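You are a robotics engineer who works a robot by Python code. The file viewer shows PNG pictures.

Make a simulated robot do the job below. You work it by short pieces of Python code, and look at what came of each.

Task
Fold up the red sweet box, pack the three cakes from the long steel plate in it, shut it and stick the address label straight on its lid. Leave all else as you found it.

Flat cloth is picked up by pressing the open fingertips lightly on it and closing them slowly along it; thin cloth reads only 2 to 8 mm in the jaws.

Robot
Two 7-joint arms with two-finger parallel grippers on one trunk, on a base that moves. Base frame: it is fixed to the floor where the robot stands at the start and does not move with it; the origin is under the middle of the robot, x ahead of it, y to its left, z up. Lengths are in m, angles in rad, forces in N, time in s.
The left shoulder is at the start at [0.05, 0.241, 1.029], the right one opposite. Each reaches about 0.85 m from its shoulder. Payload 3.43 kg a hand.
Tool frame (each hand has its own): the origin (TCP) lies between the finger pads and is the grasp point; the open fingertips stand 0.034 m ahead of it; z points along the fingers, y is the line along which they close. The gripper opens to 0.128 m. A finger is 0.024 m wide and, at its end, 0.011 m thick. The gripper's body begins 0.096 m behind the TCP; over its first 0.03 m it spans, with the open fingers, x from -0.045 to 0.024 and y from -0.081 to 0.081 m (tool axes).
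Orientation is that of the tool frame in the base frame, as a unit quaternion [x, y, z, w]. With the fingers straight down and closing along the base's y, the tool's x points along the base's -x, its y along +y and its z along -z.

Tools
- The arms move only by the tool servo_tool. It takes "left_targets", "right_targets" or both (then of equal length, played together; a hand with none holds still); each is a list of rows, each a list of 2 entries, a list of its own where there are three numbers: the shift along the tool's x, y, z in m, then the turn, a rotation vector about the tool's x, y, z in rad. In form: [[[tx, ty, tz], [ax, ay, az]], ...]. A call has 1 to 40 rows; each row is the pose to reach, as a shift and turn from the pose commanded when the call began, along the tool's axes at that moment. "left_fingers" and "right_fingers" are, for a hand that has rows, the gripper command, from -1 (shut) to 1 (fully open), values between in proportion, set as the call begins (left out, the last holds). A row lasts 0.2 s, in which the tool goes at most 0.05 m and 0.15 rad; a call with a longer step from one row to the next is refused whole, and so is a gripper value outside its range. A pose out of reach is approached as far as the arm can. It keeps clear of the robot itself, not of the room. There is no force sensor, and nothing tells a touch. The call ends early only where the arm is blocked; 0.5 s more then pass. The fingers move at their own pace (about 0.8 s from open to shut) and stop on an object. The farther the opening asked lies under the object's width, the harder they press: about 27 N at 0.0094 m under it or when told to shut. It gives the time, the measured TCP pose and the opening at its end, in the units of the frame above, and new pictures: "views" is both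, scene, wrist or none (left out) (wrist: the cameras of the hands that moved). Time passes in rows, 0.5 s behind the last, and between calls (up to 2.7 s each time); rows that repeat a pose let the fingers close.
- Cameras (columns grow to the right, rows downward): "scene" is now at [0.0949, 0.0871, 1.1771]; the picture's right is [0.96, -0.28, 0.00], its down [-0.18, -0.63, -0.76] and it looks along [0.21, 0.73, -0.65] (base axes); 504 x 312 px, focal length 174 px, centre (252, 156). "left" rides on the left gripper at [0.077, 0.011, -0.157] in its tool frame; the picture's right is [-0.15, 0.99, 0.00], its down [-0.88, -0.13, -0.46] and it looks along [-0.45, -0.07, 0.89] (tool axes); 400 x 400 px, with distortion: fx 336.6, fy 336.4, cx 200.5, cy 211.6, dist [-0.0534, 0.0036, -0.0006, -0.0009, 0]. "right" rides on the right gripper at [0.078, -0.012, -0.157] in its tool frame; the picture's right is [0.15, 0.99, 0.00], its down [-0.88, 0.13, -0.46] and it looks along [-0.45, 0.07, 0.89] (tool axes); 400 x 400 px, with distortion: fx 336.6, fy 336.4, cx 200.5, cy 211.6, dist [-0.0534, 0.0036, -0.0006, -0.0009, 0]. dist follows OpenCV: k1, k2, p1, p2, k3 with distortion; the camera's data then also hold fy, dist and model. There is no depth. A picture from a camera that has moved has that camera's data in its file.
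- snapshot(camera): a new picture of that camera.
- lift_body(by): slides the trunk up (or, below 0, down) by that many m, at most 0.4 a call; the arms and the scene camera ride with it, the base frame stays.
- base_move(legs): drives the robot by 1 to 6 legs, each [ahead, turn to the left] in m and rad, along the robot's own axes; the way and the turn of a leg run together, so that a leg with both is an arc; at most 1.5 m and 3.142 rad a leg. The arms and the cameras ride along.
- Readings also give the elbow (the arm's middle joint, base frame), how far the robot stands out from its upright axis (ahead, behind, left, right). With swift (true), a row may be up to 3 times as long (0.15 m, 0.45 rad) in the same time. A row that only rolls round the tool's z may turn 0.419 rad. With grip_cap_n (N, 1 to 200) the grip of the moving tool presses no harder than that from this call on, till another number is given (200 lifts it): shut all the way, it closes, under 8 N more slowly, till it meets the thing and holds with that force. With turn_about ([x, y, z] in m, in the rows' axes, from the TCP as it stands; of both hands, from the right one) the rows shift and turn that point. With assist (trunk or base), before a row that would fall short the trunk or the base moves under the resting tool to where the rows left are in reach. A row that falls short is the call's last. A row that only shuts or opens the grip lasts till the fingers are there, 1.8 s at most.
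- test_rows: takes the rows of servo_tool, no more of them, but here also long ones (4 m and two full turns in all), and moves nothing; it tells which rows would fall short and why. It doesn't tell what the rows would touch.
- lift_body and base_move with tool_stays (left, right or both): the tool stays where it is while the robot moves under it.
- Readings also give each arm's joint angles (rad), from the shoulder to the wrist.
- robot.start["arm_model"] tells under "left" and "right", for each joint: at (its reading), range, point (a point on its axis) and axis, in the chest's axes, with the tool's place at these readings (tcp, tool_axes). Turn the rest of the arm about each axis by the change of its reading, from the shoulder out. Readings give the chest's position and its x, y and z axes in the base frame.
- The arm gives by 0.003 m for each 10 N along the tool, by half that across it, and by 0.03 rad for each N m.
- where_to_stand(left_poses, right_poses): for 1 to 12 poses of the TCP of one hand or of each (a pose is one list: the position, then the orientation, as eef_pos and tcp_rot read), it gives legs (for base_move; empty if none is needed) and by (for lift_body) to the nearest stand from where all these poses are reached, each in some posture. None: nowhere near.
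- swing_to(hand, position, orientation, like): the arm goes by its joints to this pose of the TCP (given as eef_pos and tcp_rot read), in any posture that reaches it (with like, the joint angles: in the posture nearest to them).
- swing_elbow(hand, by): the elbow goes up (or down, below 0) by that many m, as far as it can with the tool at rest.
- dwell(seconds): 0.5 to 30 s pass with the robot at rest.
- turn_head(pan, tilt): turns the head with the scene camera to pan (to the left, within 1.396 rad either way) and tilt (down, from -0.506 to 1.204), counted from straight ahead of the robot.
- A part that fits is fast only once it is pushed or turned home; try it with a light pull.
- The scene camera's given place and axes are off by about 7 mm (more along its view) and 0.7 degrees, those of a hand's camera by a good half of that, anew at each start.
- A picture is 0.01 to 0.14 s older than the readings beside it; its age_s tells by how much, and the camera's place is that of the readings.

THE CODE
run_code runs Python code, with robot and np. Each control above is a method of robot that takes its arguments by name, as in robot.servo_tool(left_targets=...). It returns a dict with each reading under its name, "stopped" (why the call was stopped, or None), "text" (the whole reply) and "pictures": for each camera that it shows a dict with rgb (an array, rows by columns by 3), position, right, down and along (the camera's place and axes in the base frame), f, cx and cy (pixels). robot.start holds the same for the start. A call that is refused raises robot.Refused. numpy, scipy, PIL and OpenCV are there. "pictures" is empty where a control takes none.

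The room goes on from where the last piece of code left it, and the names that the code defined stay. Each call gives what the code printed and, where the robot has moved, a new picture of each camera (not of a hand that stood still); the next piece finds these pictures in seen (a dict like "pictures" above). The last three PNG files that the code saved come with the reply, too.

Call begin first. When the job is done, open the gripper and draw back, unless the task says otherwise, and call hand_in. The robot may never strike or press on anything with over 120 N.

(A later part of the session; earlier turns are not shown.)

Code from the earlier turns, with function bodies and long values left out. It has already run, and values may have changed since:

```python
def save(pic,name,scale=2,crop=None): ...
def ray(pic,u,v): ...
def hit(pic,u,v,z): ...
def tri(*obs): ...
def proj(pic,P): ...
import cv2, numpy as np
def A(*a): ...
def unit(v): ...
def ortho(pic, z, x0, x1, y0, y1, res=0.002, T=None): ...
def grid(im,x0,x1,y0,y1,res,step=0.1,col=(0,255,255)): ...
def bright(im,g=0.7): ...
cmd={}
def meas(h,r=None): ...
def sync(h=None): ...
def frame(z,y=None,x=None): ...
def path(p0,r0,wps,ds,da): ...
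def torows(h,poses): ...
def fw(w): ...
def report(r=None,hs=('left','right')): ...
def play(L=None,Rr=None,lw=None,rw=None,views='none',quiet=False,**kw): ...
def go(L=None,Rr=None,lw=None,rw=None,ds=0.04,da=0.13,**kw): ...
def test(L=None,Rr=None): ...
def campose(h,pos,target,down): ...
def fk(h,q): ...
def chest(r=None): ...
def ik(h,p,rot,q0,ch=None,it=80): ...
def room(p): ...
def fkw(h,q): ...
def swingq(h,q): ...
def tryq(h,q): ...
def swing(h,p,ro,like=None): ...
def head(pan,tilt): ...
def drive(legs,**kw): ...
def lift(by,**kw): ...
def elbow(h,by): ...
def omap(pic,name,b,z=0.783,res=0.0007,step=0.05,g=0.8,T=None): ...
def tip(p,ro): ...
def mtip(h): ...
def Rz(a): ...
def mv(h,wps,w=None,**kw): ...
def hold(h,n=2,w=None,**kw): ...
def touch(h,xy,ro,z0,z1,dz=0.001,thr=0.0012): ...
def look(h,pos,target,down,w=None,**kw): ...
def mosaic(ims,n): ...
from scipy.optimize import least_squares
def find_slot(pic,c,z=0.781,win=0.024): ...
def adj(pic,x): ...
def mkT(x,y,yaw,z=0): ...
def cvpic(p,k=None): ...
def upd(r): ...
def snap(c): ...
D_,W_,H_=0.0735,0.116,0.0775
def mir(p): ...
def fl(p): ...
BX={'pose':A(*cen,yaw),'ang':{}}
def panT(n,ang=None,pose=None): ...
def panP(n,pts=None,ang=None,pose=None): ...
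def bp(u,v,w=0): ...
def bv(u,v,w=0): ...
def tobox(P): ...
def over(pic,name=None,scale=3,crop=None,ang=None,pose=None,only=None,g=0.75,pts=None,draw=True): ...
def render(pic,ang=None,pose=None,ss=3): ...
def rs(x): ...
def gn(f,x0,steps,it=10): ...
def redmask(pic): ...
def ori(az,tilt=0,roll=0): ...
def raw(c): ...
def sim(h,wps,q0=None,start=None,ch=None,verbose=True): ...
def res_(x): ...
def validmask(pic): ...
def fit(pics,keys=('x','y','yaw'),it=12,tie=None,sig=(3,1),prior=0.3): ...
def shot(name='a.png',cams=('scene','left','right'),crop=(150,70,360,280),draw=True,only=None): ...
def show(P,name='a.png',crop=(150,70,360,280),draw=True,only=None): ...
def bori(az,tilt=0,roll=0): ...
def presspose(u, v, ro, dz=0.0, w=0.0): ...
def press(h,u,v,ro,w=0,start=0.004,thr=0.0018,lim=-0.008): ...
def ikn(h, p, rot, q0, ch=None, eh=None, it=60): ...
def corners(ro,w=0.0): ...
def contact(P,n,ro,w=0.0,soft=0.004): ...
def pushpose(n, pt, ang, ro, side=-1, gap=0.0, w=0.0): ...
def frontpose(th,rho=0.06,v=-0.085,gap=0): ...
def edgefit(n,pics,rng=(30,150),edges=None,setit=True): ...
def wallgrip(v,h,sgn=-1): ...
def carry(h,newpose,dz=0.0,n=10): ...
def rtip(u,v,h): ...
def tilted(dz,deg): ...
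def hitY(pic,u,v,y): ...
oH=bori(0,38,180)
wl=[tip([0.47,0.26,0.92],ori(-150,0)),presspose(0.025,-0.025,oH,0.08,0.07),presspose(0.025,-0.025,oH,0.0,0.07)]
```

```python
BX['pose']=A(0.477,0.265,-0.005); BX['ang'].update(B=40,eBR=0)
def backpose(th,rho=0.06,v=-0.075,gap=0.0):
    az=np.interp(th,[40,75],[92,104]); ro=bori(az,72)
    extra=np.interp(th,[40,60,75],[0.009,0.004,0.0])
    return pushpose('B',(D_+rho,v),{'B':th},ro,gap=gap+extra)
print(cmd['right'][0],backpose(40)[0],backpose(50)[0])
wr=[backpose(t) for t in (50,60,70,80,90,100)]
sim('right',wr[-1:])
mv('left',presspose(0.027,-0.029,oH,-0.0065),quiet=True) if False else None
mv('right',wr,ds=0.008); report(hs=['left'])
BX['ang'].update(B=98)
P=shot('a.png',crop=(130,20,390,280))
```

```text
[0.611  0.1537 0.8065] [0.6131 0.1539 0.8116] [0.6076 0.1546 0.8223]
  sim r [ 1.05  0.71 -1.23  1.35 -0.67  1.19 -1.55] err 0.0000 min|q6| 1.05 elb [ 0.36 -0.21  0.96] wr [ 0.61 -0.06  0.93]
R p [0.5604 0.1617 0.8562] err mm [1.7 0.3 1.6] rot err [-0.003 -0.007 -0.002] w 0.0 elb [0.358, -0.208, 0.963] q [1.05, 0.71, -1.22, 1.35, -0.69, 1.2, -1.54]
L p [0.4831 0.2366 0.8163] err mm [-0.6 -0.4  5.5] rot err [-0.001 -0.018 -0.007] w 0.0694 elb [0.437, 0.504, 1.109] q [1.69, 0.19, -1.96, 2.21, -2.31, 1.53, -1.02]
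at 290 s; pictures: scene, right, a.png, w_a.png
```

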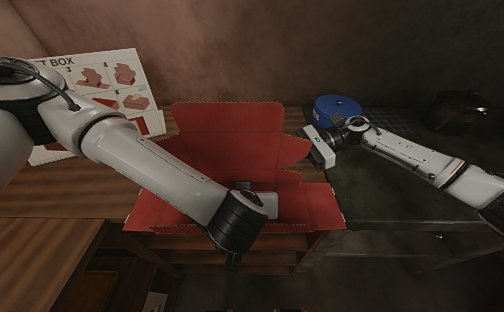

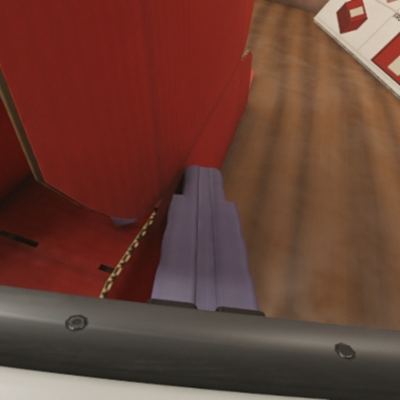

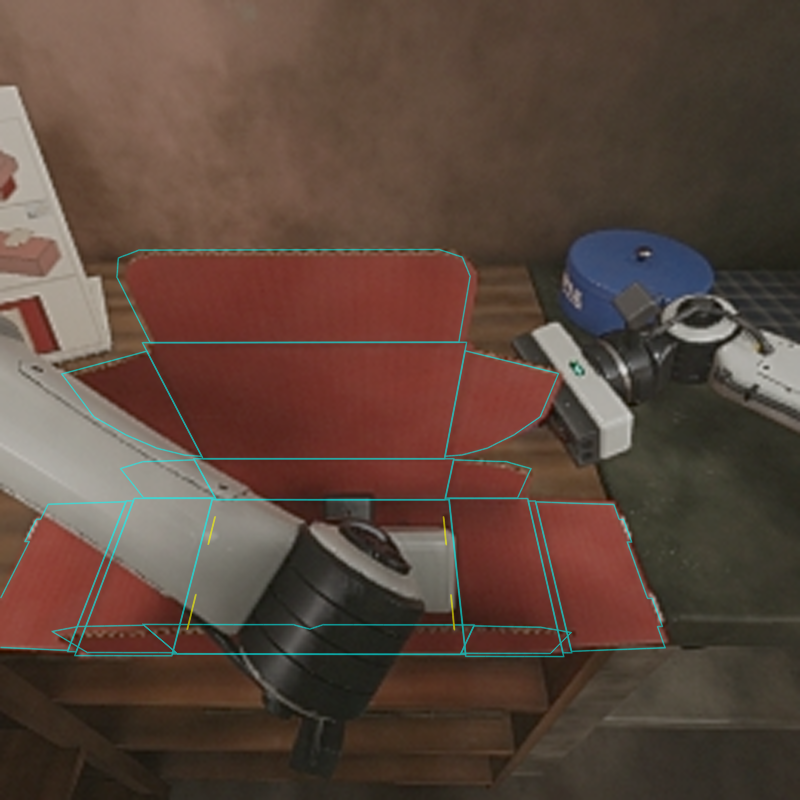

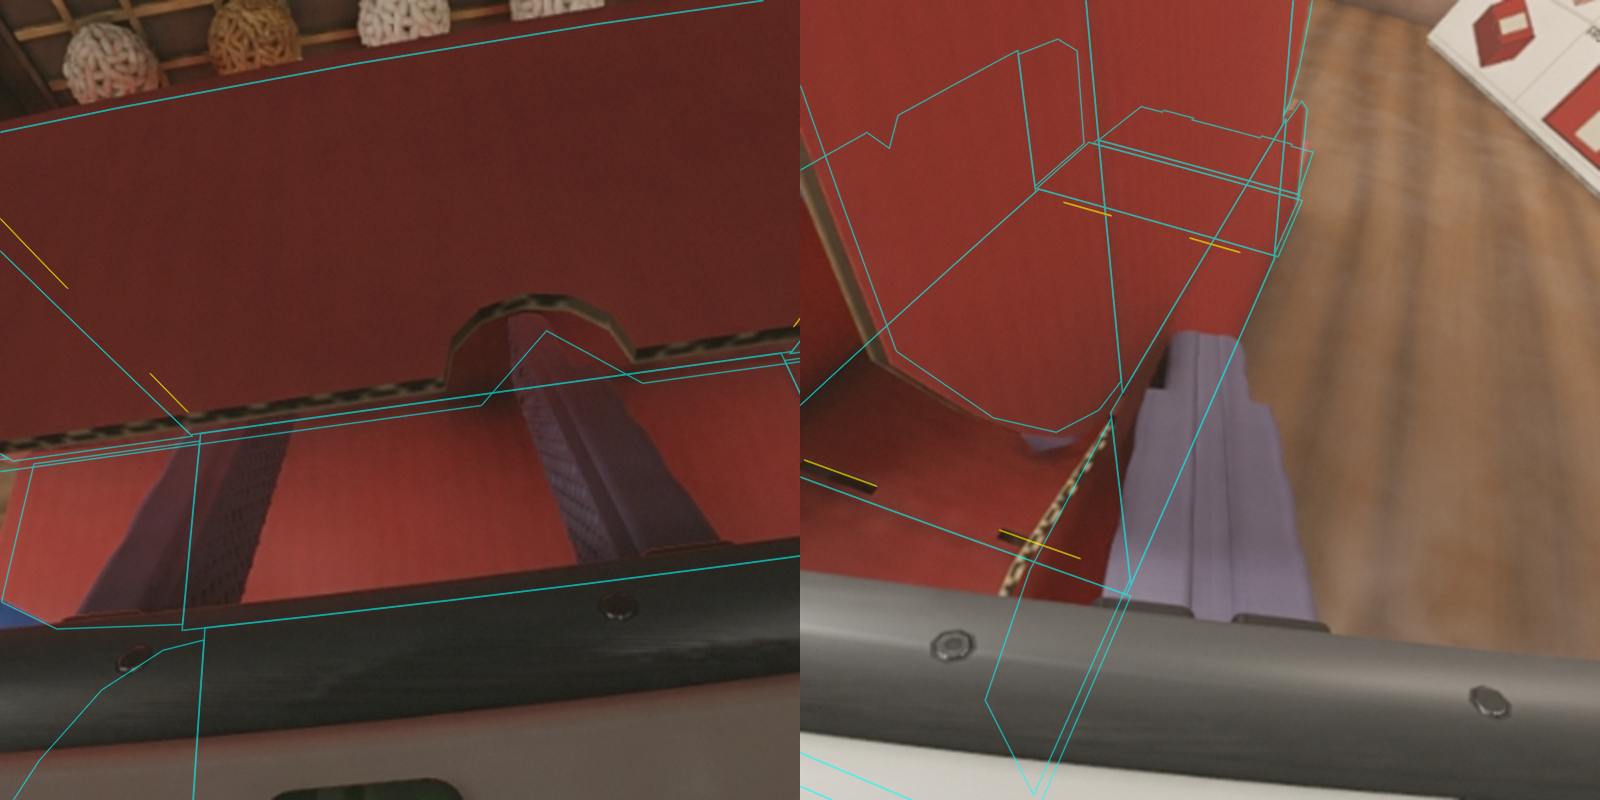

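```python
mv('right',[backpose(t) for t in (110,118,125,131)],ds=0.008); report(hs=['left'])
BX['ang'].update(B=128)
P=shot('a.png',cams=('scene','right'),crop=(130,20,390,280))
mv('right',[backpose(t) for t in (115,100,85,70)],ds=0.01)
BX['ang'].update(B=85)
P=shot('b.png',cams=('scene','right'),crop=(130,20,390,280))
```

```text
R p [0.5313 0.1641 0.854 ] err mm [3.2 0.4 4.7] rot err [ 0.    -0.012 -0.008] w 0.0 elb [0.34, -0.228, 0.96] q [1.0, 0.78, -1.22, 1.51, -0.7, 1.11, -1.52]
L p [0.483  0.2377 0.8171] err mm [-0.7  0.6  6.3] rot err [ 0.001 -0.012 -0.009] w 0.0696 elb [0.437, 0.504, 1.109] q [1.69, 0.19, -1.96, 2.22, -2.3, 1.53, -1.02]
R p [0.5892 0.1572 0.8408] err mm [-1.5  0.2  2.3] rot err [ 0.004 -0.     0.004] w 0.0 elb [0.369, -0.191, 0.956] q [1.05, 0.62, -1.2, 1.18, -0.69, 1.26, -1.6]
at 294 s; pictures: scene, right, a.png, b.png
```

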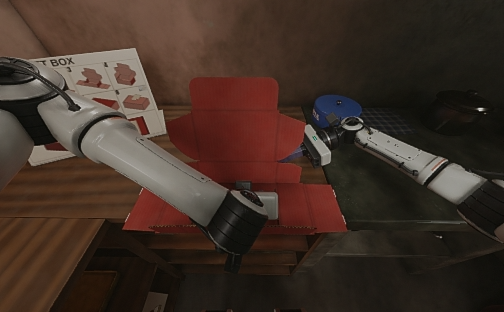

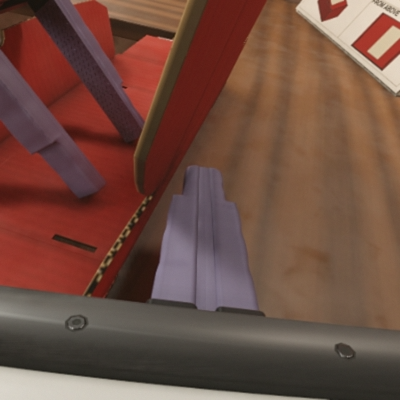

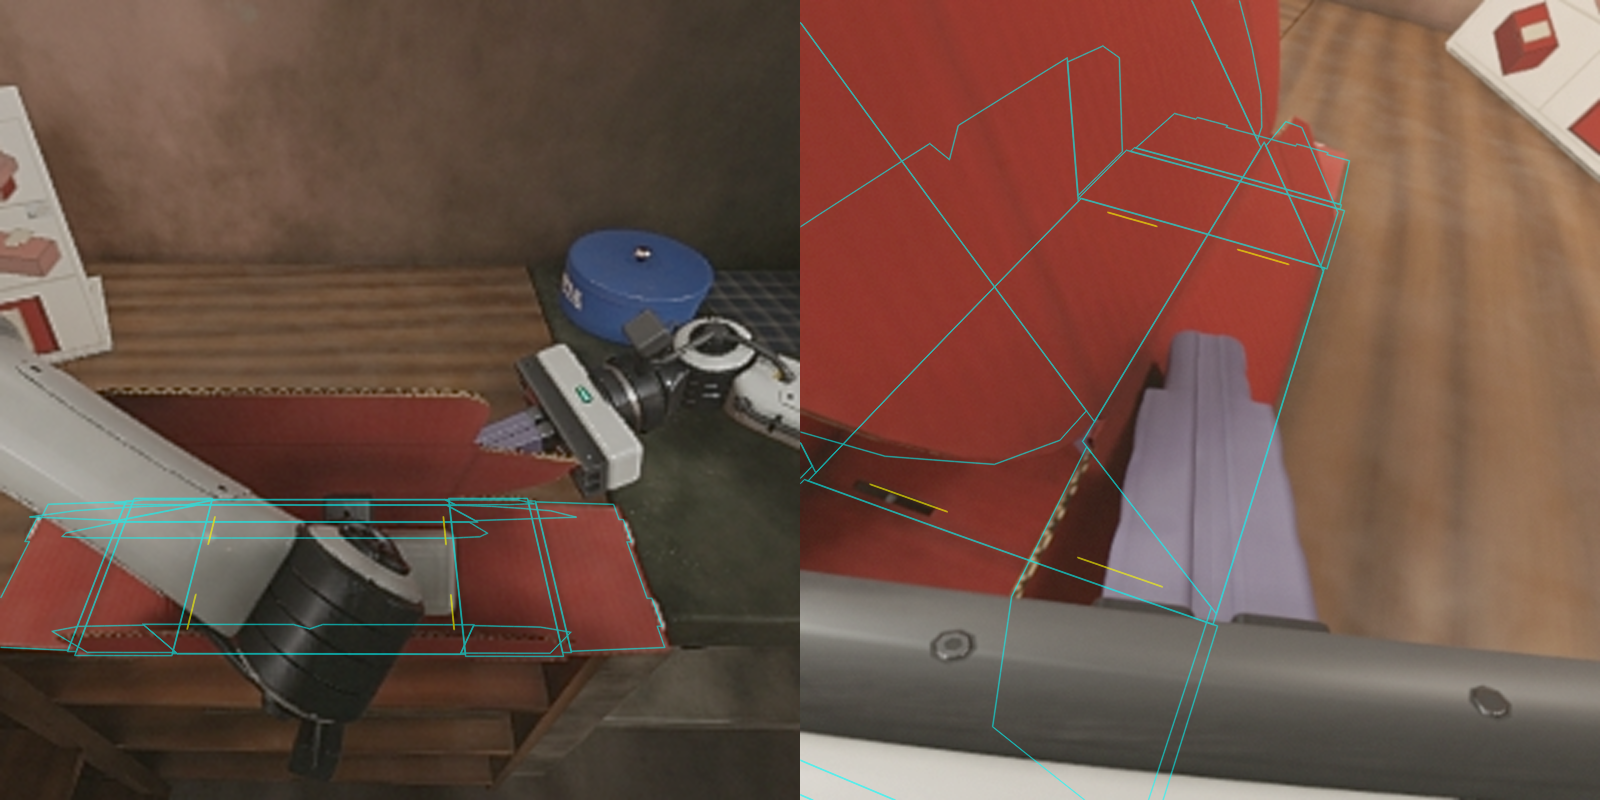

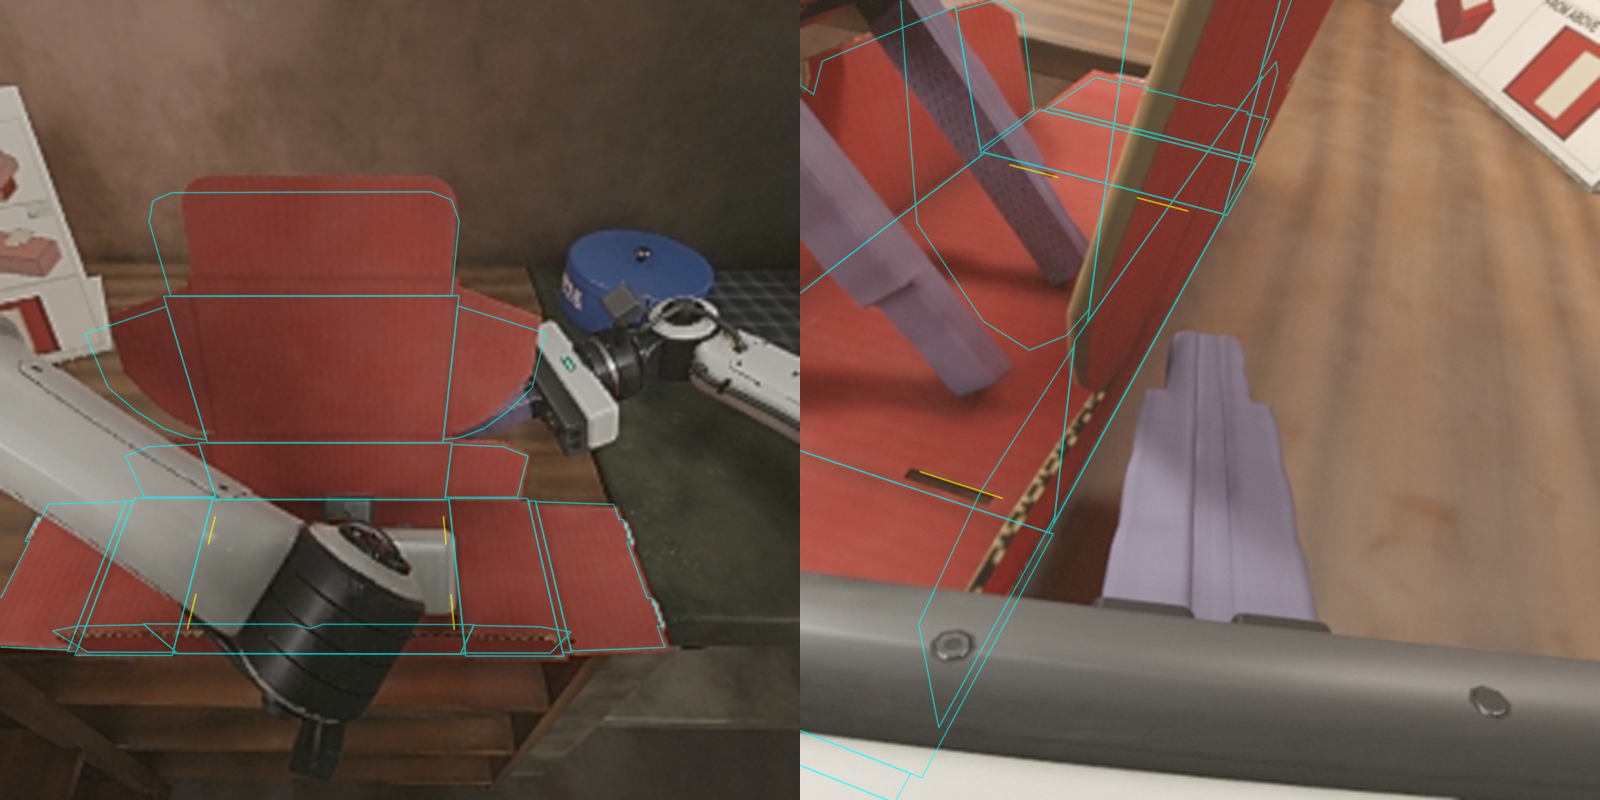

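```python
BX['ang'].update(B=77,lid=-10); BX['pose']=A(0.475,0.265,-0.025)
mv('right',[backpose(55),(backpose(55)[0]+A(-0.01,-0.08,0.03),backpose(55)[1])],ds=0.02,quiet=True)
P={c:snap(c) for c in ('scene','right')}
fit(list(P.values()),('x','y','yaw','B','lid','T'))
show(P,crop=(130,20,390,280))
```

```text
fit [ 0.4742  0.2613 -0.0105] {'F': 84.0, 'B': 75.8, 'eBR': 0.0, 'lid': -2.0, 'T': 3.9} res 1295.8
at 296 s; pictures: scene, right, a.png
```

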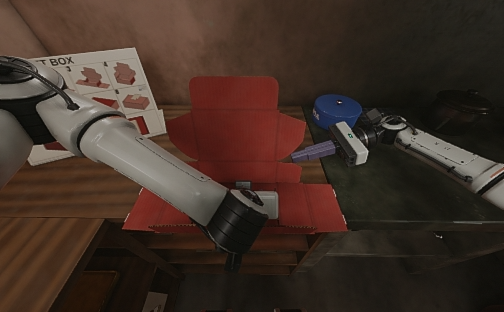

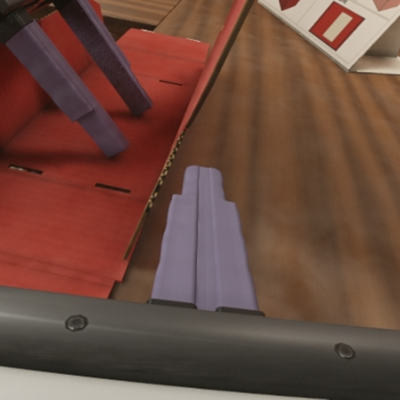

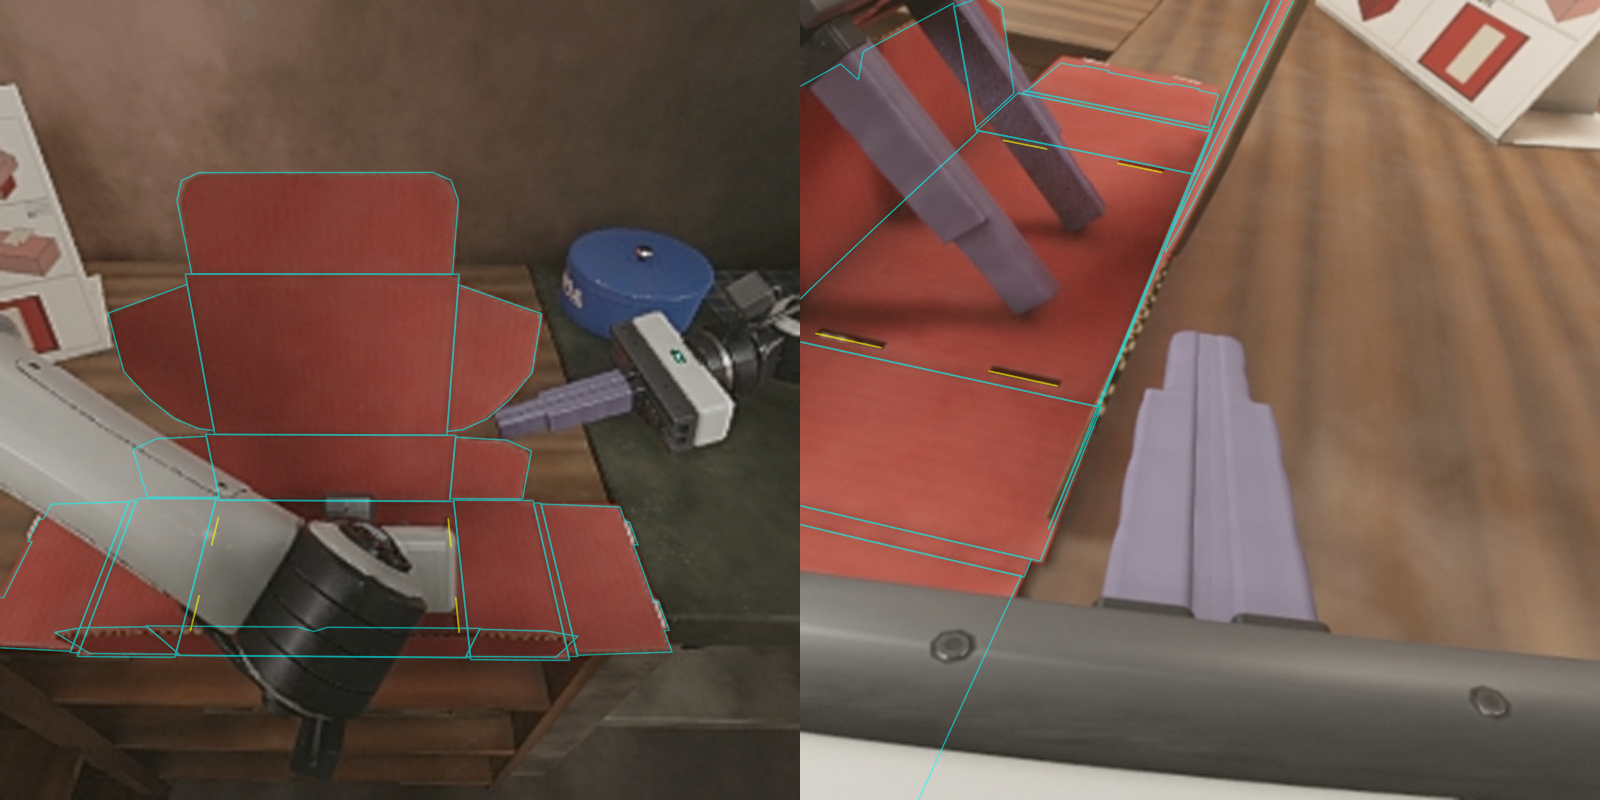

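```python
BX['pose']=A(0.4755,0.263,-0.012); BX['ang'].update(B=75,lid=-2,T=0)
elbow('left',0.1)
mv('left',(cmd['left'][0]-A(0,0,0.002),cmd['left'][1]))
bp_=lambda t: backpose(t,0.066,-0.068)
mv('right',[bp_(58)],ds=0.02,quiet=True)
mv('right',[bp_(t) for t in (75,90,105,118,128,135,140)],ds=0.008); report(hs=['left'])
BX['ang'].update(B=134,lid=-25)
P=shot('a.png',cams=('scene','right'),crop=(130,20,390,280))
mv('right',[bp_(t) for t in (125,110,95,80,62)],ds=0.01)
mv('right',[(cmd['right'][0]+A(-0.01,-0.08,0.03),cmd['right'][1])],ds=0.02,quiet=True)
BX['ang'].update(B=85,lid=-3)
P={c:snap(c) for c in ('scene','right')}
fit(list(P.values()),('x','y','yaw','B','lid'))
show(P,'b.png',crop=(130,20,390,280))
```

```text
L p [0.4833 0.2375 0.8171] err mm [-0.4  0.5  6.3] rot err [ 0.001 -0.012 -0.003] w 0.0695 elb [0.414, 0.442, 1.208] q [2.04, -0.01, -2.21, 2.21, -2.15, 1.21, -0.76]
L p [0.4832 0.2376 0.817 ] err mm [-0.5  0.5  8.2] rot err [ 0.    -0.014 -0.002] w 0.0695 elb [0.414, 0.442, 1.208] q [2.04, -0.01, -2.21, 2.21, -2.16, 1.21, -0.76]
R p [0.5187 0.1691 0.8516] err mm [4.6 0.6 4.5] rot err [ 0.006 -0.009 -0.015] w 0.0 elb [0.335, -0.232, 0.96] q [0.99, 0.81, -1.23, 1.57, -0.7, 1.06, -1.52]
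L p [0.4831 0.2375 0.8169] err mm [-0.6  0.5  8.1] rot err [-0.001 -0.02  -0.005] w 0.0696 elb [0.414, 0.439, 1.209] q [2.04, -0.01, -2.21, 2.22, -2.16, 1.22, -0.75]
R p [0.5984 0.1606 0.8383] err mm [-0.5  0.6  0.2] rot err [ 0.003 -0.003  0.009] w 0.0 elb [0.368, -0.191, 0.956] q [1.04, 0.63, -1.2, 1.19, -0.69, 1.2, -1.58]
fit [ 0.4756  0.262  -0.0107] {'F': 84.0, 'B': 88.2, 'eBR': 0.0, 'lid': -0.3, 'T': 0.0} res 1727.5
at 306 s; pictures: scene, right, a.png, b.png
```

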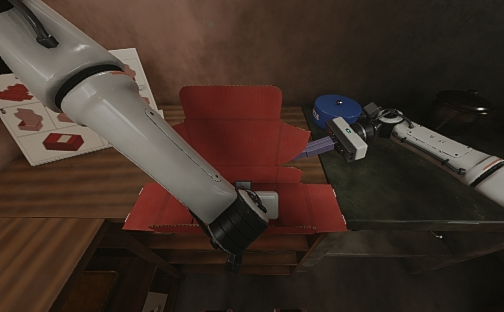

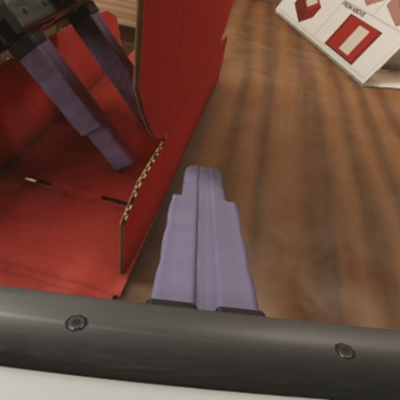

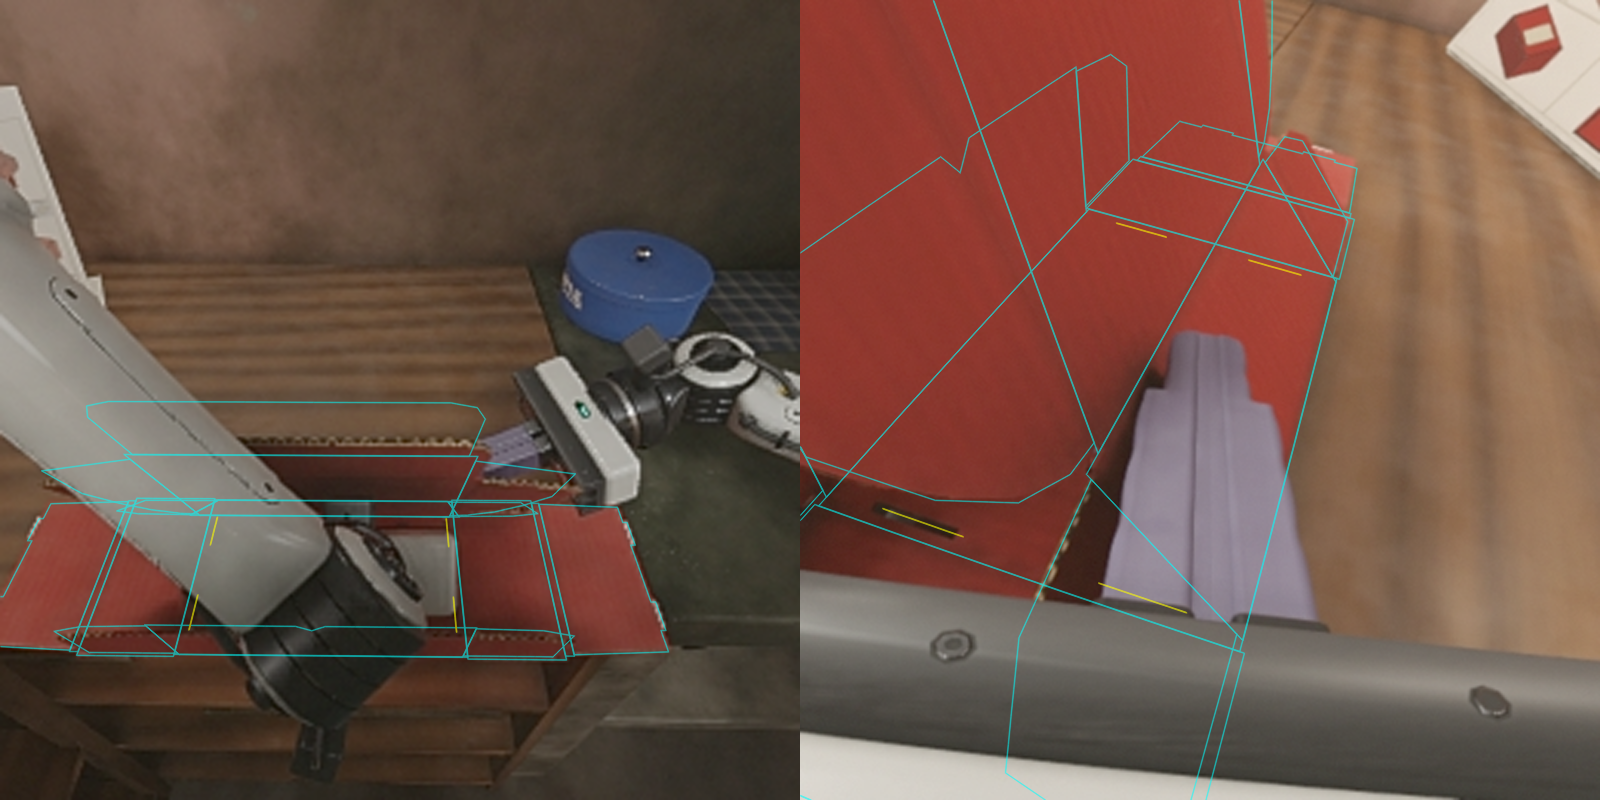

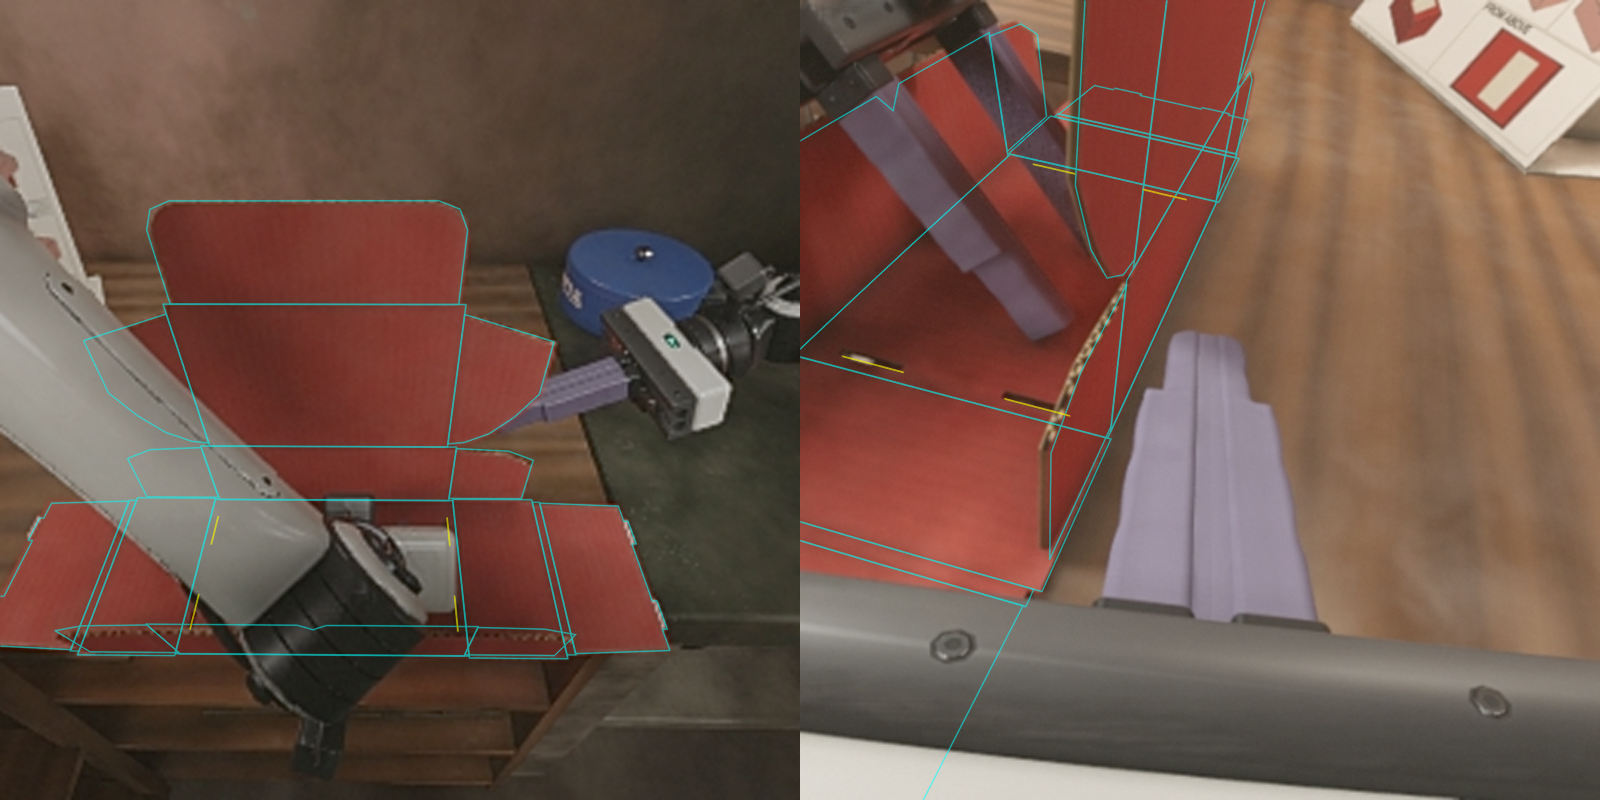

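```python
BX['ang'].update(B=88,lid=0)
mv('left',presspose(0.027,-0.025,oH,0.012),quiet=True)
mv('left',presspose(0.027,0.015,oH,0.012),w=0.05,quiet=True); hold('left',1,quiet=True)
mv('left',presspose(0.027,0.015,oH,-0.005),ds=0.005)
def earpose(n,phi,rho=0.055,h=0.03,gap=0.0):
    su=1 if n[1]=='B' else -1; sv=1 if n[2]=='L' else -1
    daz=np.interp(phi,[0,60,130],[10,5,-5])*su
    ro=bori(-sv*(90+daz),68)
    return pushpose(n,(su*(D_+h),sv*(0.112+rho)),{n:phi},ro,gap=gap)
wr=[earpose('eBR',0,gap=0.015)]+[earpose('eBR',t) for t in (0,15,30,45,60,75,90,105,120,130,138)]
sim('right',[wr[0],wr[-1]])
mv('right',wr[0],ds=0.02)
mv('right',wr[1:],ds=0.008)
BX['ang']['eBR']=135
P=shot('a.png',cams=('scene','right'),crop=(130,70,390,280))
mv('right',[earpose('eBR',t) for t in (120,100,80)]+[earpose('eBR',75,gap=0.03)],ds=0.01)
BX['ang']['eBR']=92
P=shot('b.png',cams=('scene','right'),crop=(130,70,390,280))
```

```text
L p [0.4807 0.2761 0.8186] err mm [-1.1 -0.8  6.8] rot err [-0.005 -0.013 -0.   ] w 0.0498 elb [0.41, 0.479, 1.213] q [2.06, 0.11, -2.26, 2.32, -2.24, 1.21, -0.75]
  sim r [ 1.03  0.82 -1.21  1.21 -0.67  1.33 -1.67] err 0.0000 min|q6| 1.33 elb [ 0.33 -0.24  0.97] wr [ 0.62 -0.15  0.91]
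  sim r [ 0.89  1.03 -1.31  1.92 -0.84  0.59 -1.33] err 0.0000 min|q6| 0.59 elb [ 0.28 -0.28  0.97] wr [ 0.48 -0.06  0.91]
R p [0.5805 0.0636 0.8231] err mm [0.1 0.2 2.1] rot err [ 0.001 -0.003 -0.004] w 0.0 elb [0.332, -0.237, 0.967] q [1.02, 0.82, -1.2, 1.21, -0.68, 1.32, -1.66]
R p [0.4988 0.1562 0.8211] err mm [0.5 0.9 1.8] rot err [-0.001 -0.004  0.007] w 0.0 elb [0.279, -0.276, 0.972] q [0.89, 1.02, -1.3, 1.91, -0.86, 0.6, -1.32]
R p [0.5079 0.0691 0.8209] err mm [-1.9  0.7  3.3] rot err [ 0.002 -0.002 -0.002] w 0.0 elb [0.264, -0.292, 0.979] q [0.83, 1.09, -1.16, 1.68, -0.67, 0.99, -1.59]
at 319 s; pictures: scene, right, left, a.png, b.png
```

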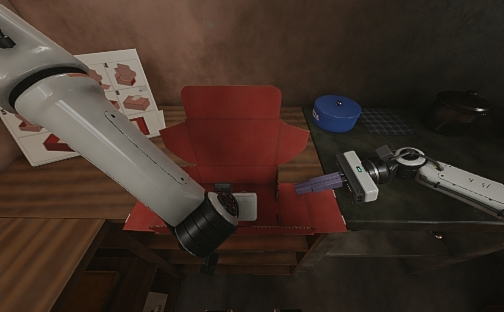

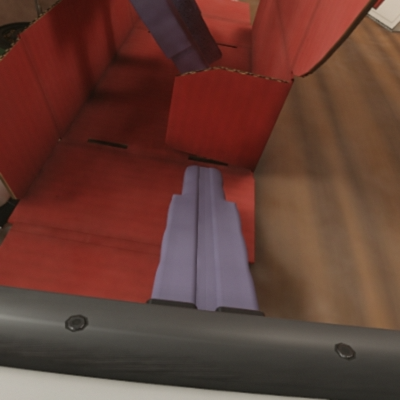

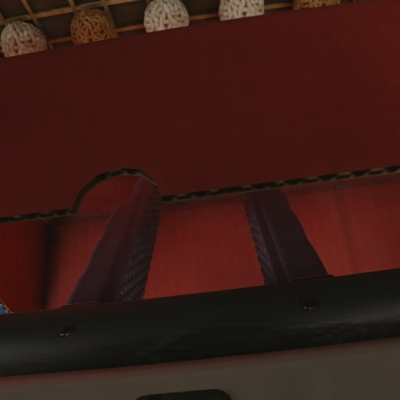

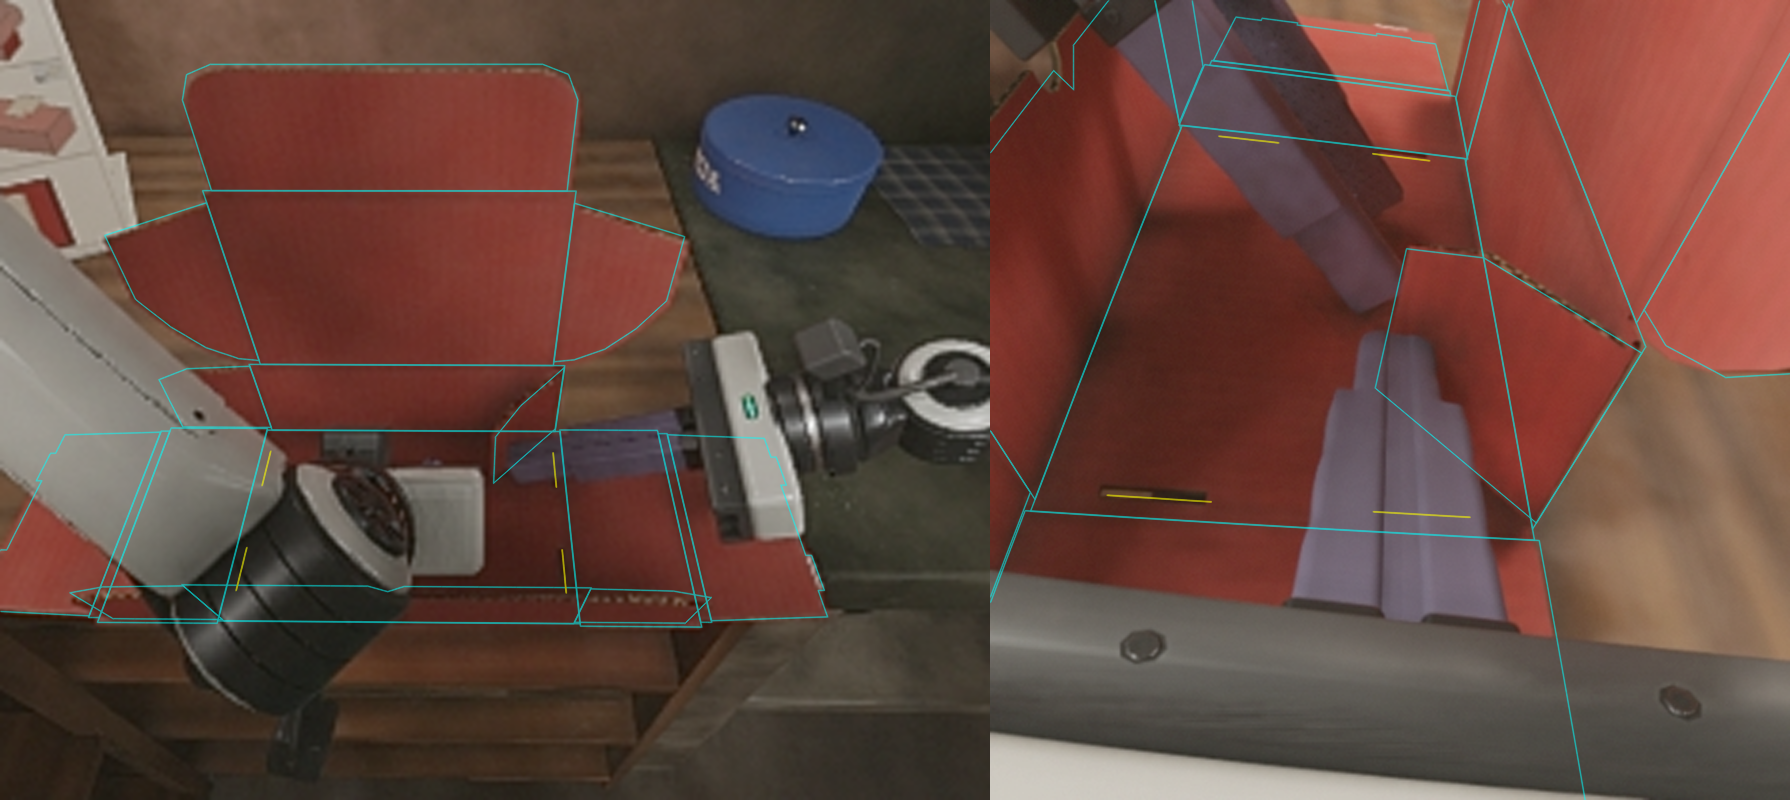

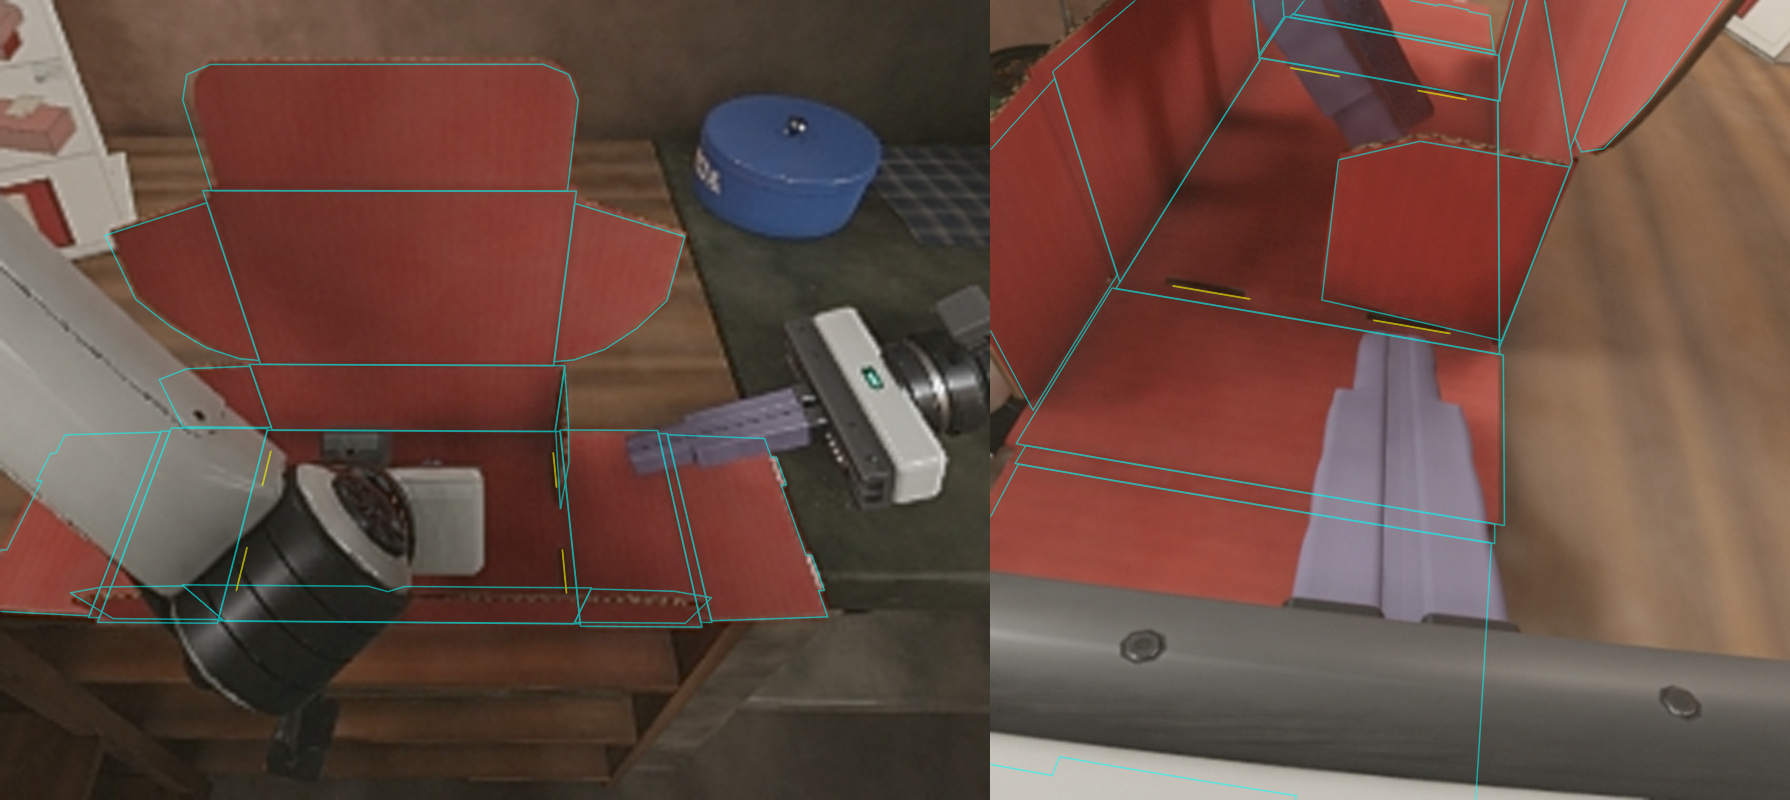

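```python
p,ro=cmd['left']
mv('left',[(p+A(0,0,0.015),ro),(p+A(-0.01,0,0.09),ro),tip([0.42,0.42,0.95],ori(-90,30))],w=0.1)
hold('left',1,quiet=True)
mv('right',tip([0.47,0.05,0.92],ori(85,45)),w=0.1)
P={c:snap(c) for c in ('scene','left','right')}
fit(list(P.values()),('x','y','yaw','B')); edgefit('F',list(P.values())); show(P,crop=(130,70,390,280))
```

```text
L p [0.4192 0.4385 0.9796] err mm [-0.8  1.5  0.2] rot err [-0.002  0.001  0.002] w 0.0998 elb [0.195, 0.756, 1.137] q [2.38, 1.33, -2.09, 2.17, -0.9, 1.32, -0.8]
R p [0.4692 0.027  0.9464] err mm [1.3 0.9 2.4] rot err [ 0.001  0.001 -0.001] w 0.1002 elb [0.221, -0.322, 1.063] q [1.28, 1.36, -1.13, 2.09, -0.99, 1.17, -0.82]
fit [ 0.4714  0.2622 -0.0028] {'F': 84.0, 'B': 85.7, 'eBR': 92.0, 'lid': 0.0, 'T': 0.0} res 1548.6
F [(84.0, 4.09), (81.5, 3.67), (81.5, 2.66)]
at 325 s; pictures: scene, right, left, a.png, w_a.png
```

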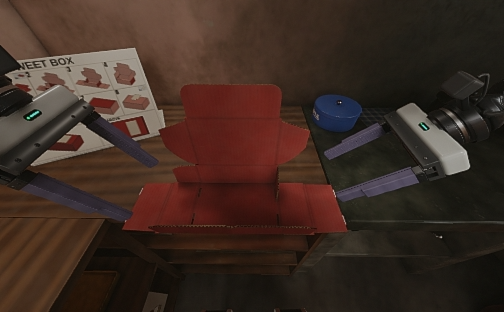

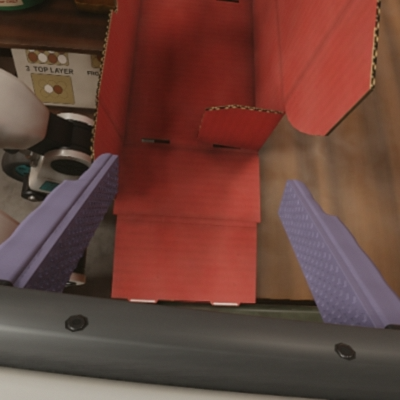

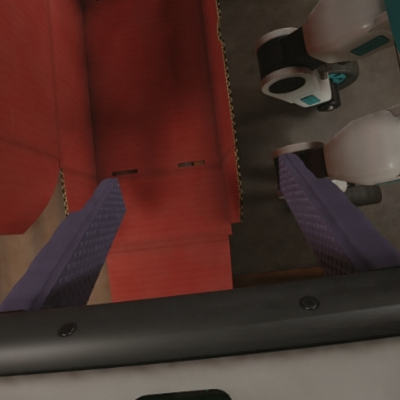

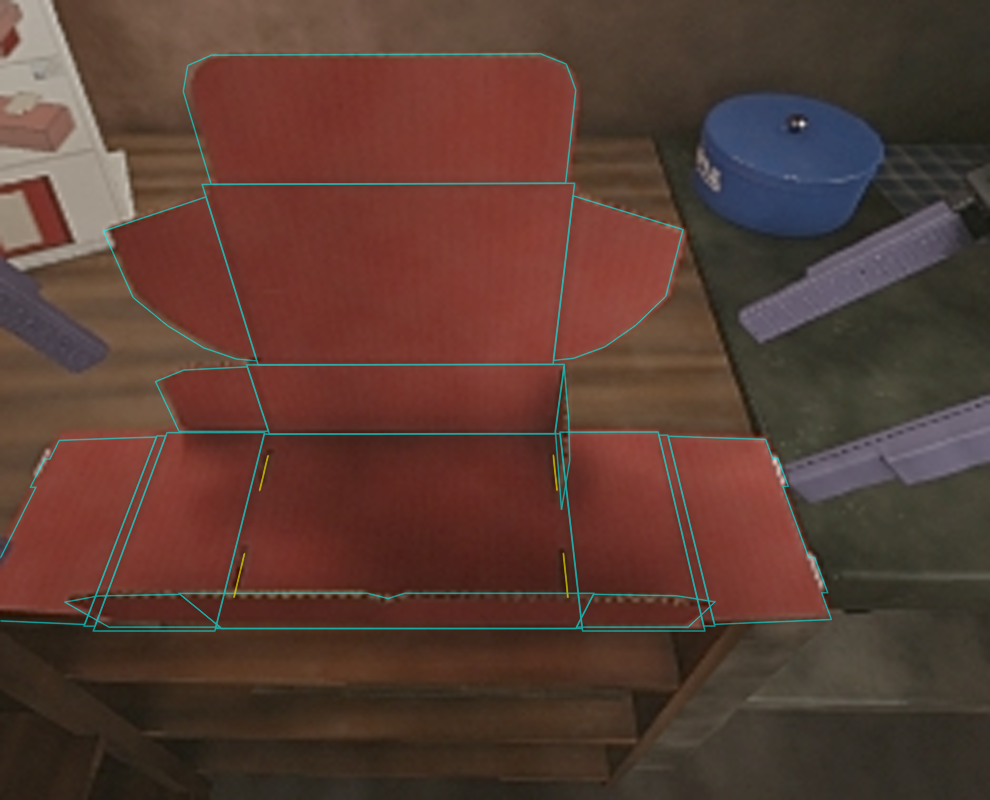

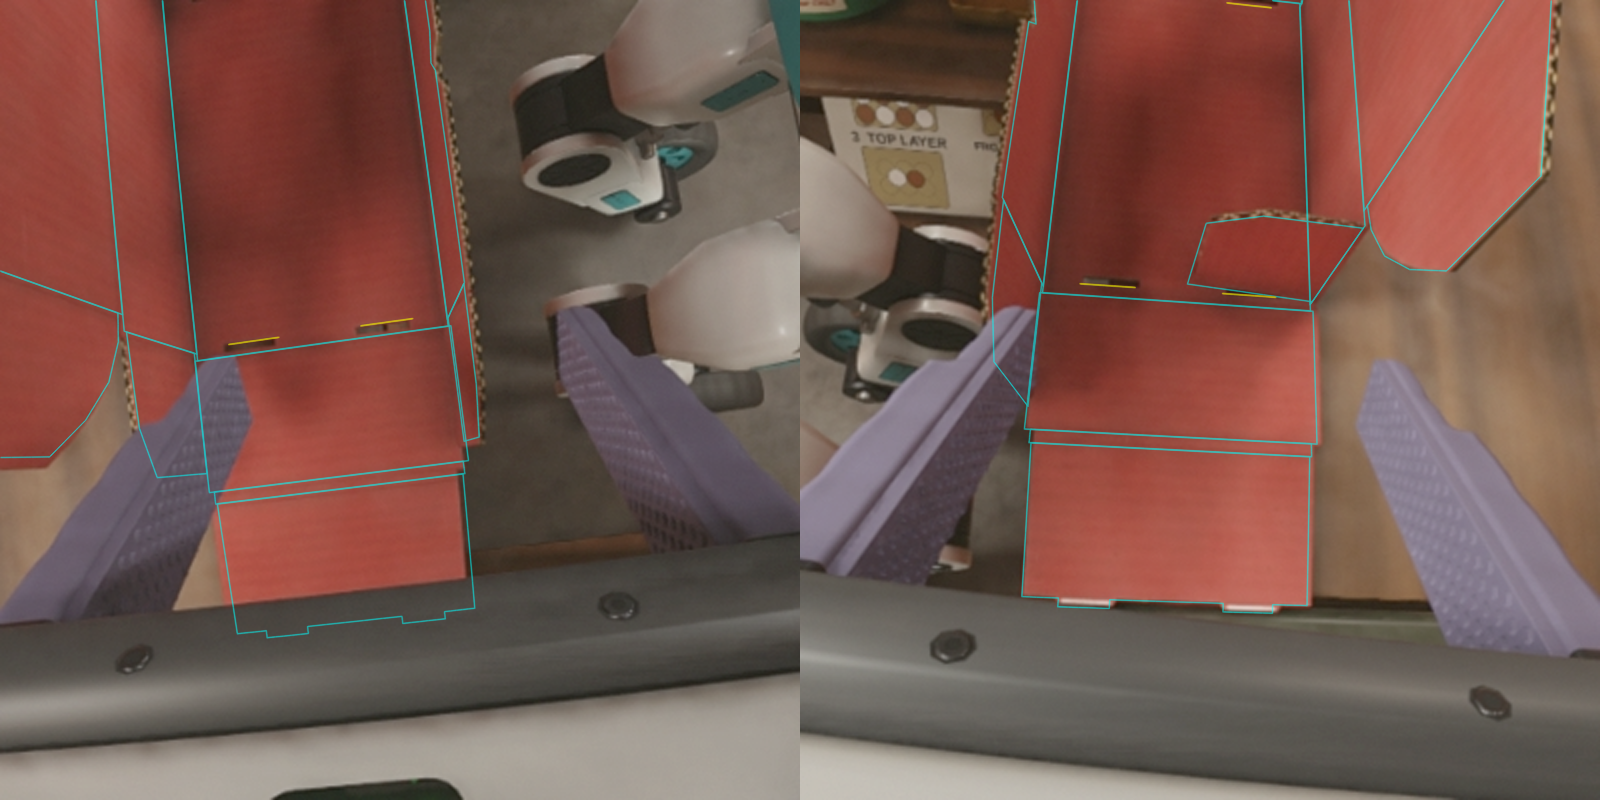

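```python
def slotfit(pics,setit=True):
    src=[];dst=[]
    for p in pics:
        for su in (1,-1):
            for sv in (1,-1):
                c=bp(su*0.0393,sv*0.109); uv=proj(p,c)[0]
                if not(15<uv[0]<385 and 8<uv[1]<290): continue
                res=0.0004; T=mkT(*BX['pose']); b=(su*0.0393-0.026,su*0.0393+0.026,sv*0.109-0.012,sv*0.109+0.012)
                im=ortho(p,0.7827,*b,res=res,T=T).astype(np.float32)
                if ((im[...,2]>im[...,0]*0.8)).mean()>0.1: continue
                rch=im[...,0]-im[...,1]; tpl=np.zeros((95,26),np.float32); tpl[10:85,7:19]=-1
                m=cv2.matchTemplate(rch,tpl,cv2.TM_CCOEFF_NORMED); _,sc,_,loc=cv2.minMaxLoc(m)
                u=b[1]-(loc[1]+47)*res; v=b[3]-(loc[0]+12.5)*res
                if sc>0.6: src.append((su*0.0393,sv*0.109)); dst.append((u,v)); print('slot',su,sv,round(sc,2),((np.array([u,v])-src[-1])*1000).round(1))
    src=np.array(src);dst=np.array(dst)
    if len(src)==0: return
    s=least_squares(lambda x:np.r_[(src@Rz(x[2]).as_matrix()[:2,:2].T+x[:2]-dst).ravel(),x[2]*0.03],np.zeros(3))
    if setit: BX['pose']=np.r_[bp(*s.x[:2])[:2],BX['pose'][2]+s.x[2]]
    print('pose',BX['pose'])
slotfit([P['left'],P['right']]); edgefit('F',list(P.values())); edgefit('B',list(P.values()),setit=False)
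BX['ang'].update(F=80,B=86.5)
oR=bori(70,35)
mv('right',[presspose(0.012,-0.01,oR,0.1)],w=0.0); mv('right',[presspose(0.012,-0.01,oR,0.01)],ds=0.02,quiet=True)
mv('right',[presspose(0.012,-0.01,oR,-0.005)],ds=0.005)
wl=[(earpose('eBL',0,gap=0.02)[0]+A(-0.05,0.07,0.07),earpose('eBL',0)[1]),(earpose('eBL',0,gap=0.02)[0]+A(0,0.05,0.02),earpose('eBL',0)[1]),earpose('eBL',0,gap=0.015)]
sim('left',wl+[earpose('eBL',138)])
print([ (w[0]-0.236*w[1].apply([0,0,1])).round(3) for w in wl])
over(snap('scene'),'a.png',3)
```

```text
slot 1 1 0.82 [2.4 2.2]
slot -1 1 0.87 [2.8 3. ]
slot 1 -1 0.69 [-0.   0.2]
slot -1 -1 0.84 [1.6 1.8]
pose [ 0.4731  0.264  -0.0117]
F [(82.5, 4.26), (80.0, 3.65), (80.5, 2.81)]
B [(122.5, 0.55), (111.0, 0.56), (105.0, 0.43)]
R p [0.4788 0.2368 0.9179] err mm [0.7 1.2 0.6] rot err [ 0.     0.004 -0.002] w 0.0001 elb [0.402, -0.184, 1.062] q [1.5, 0.61, -1.37, 2.14, -1.73, 1.16, 0.36]
R p [0.4777 0.2365 0.8177] err mm [-0.4  0.9  5.4] rot err [ 0.003  0.003 -0.001] w 0.0001 elb [0.39, -0.188, 1.01] q [1.3, 0.63, -1.53, 2.13, -2.01, 1.0, 0.35]
  sim l [ 1.69  1.03 -2.16  1.08 -0.14  1.62 -2.02] err 0.0000 min|q6| 1.28 elb [0.3  0.72 1.09] wr [0.58 0.75 0.98]
  sim l [ 1.48  0.77 -2.12  0.7  -0.04  1.7  -2.11] err 0.0000 min|q6| 1.63 elb [0.36 0.66 1.05] wr [0.63 0.73 0.93]
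  sim l [ 1.48  0.78 -2.12  0.9  -0.05  1.51 -2.1 ] err 0.0000 min|q6| 1.51 elb [0.36 0.67 1.05] wr [0.62 0.68 0.91]
  sim l [ 1.6   1.13 -2.18  1.79 -0.08  0.74 -2.  ] err 0.0000 min|q6| 0.74 elb [0.27 0.73 1.07] wr [0.48 0.59 0.91]
[array([0.579, 0.746, 0.978]), array([0.629, 0.726, 0.928]), array([0.624, 0.676, 0.908])]
at 329 s; pictures: scene, right, a.png
```

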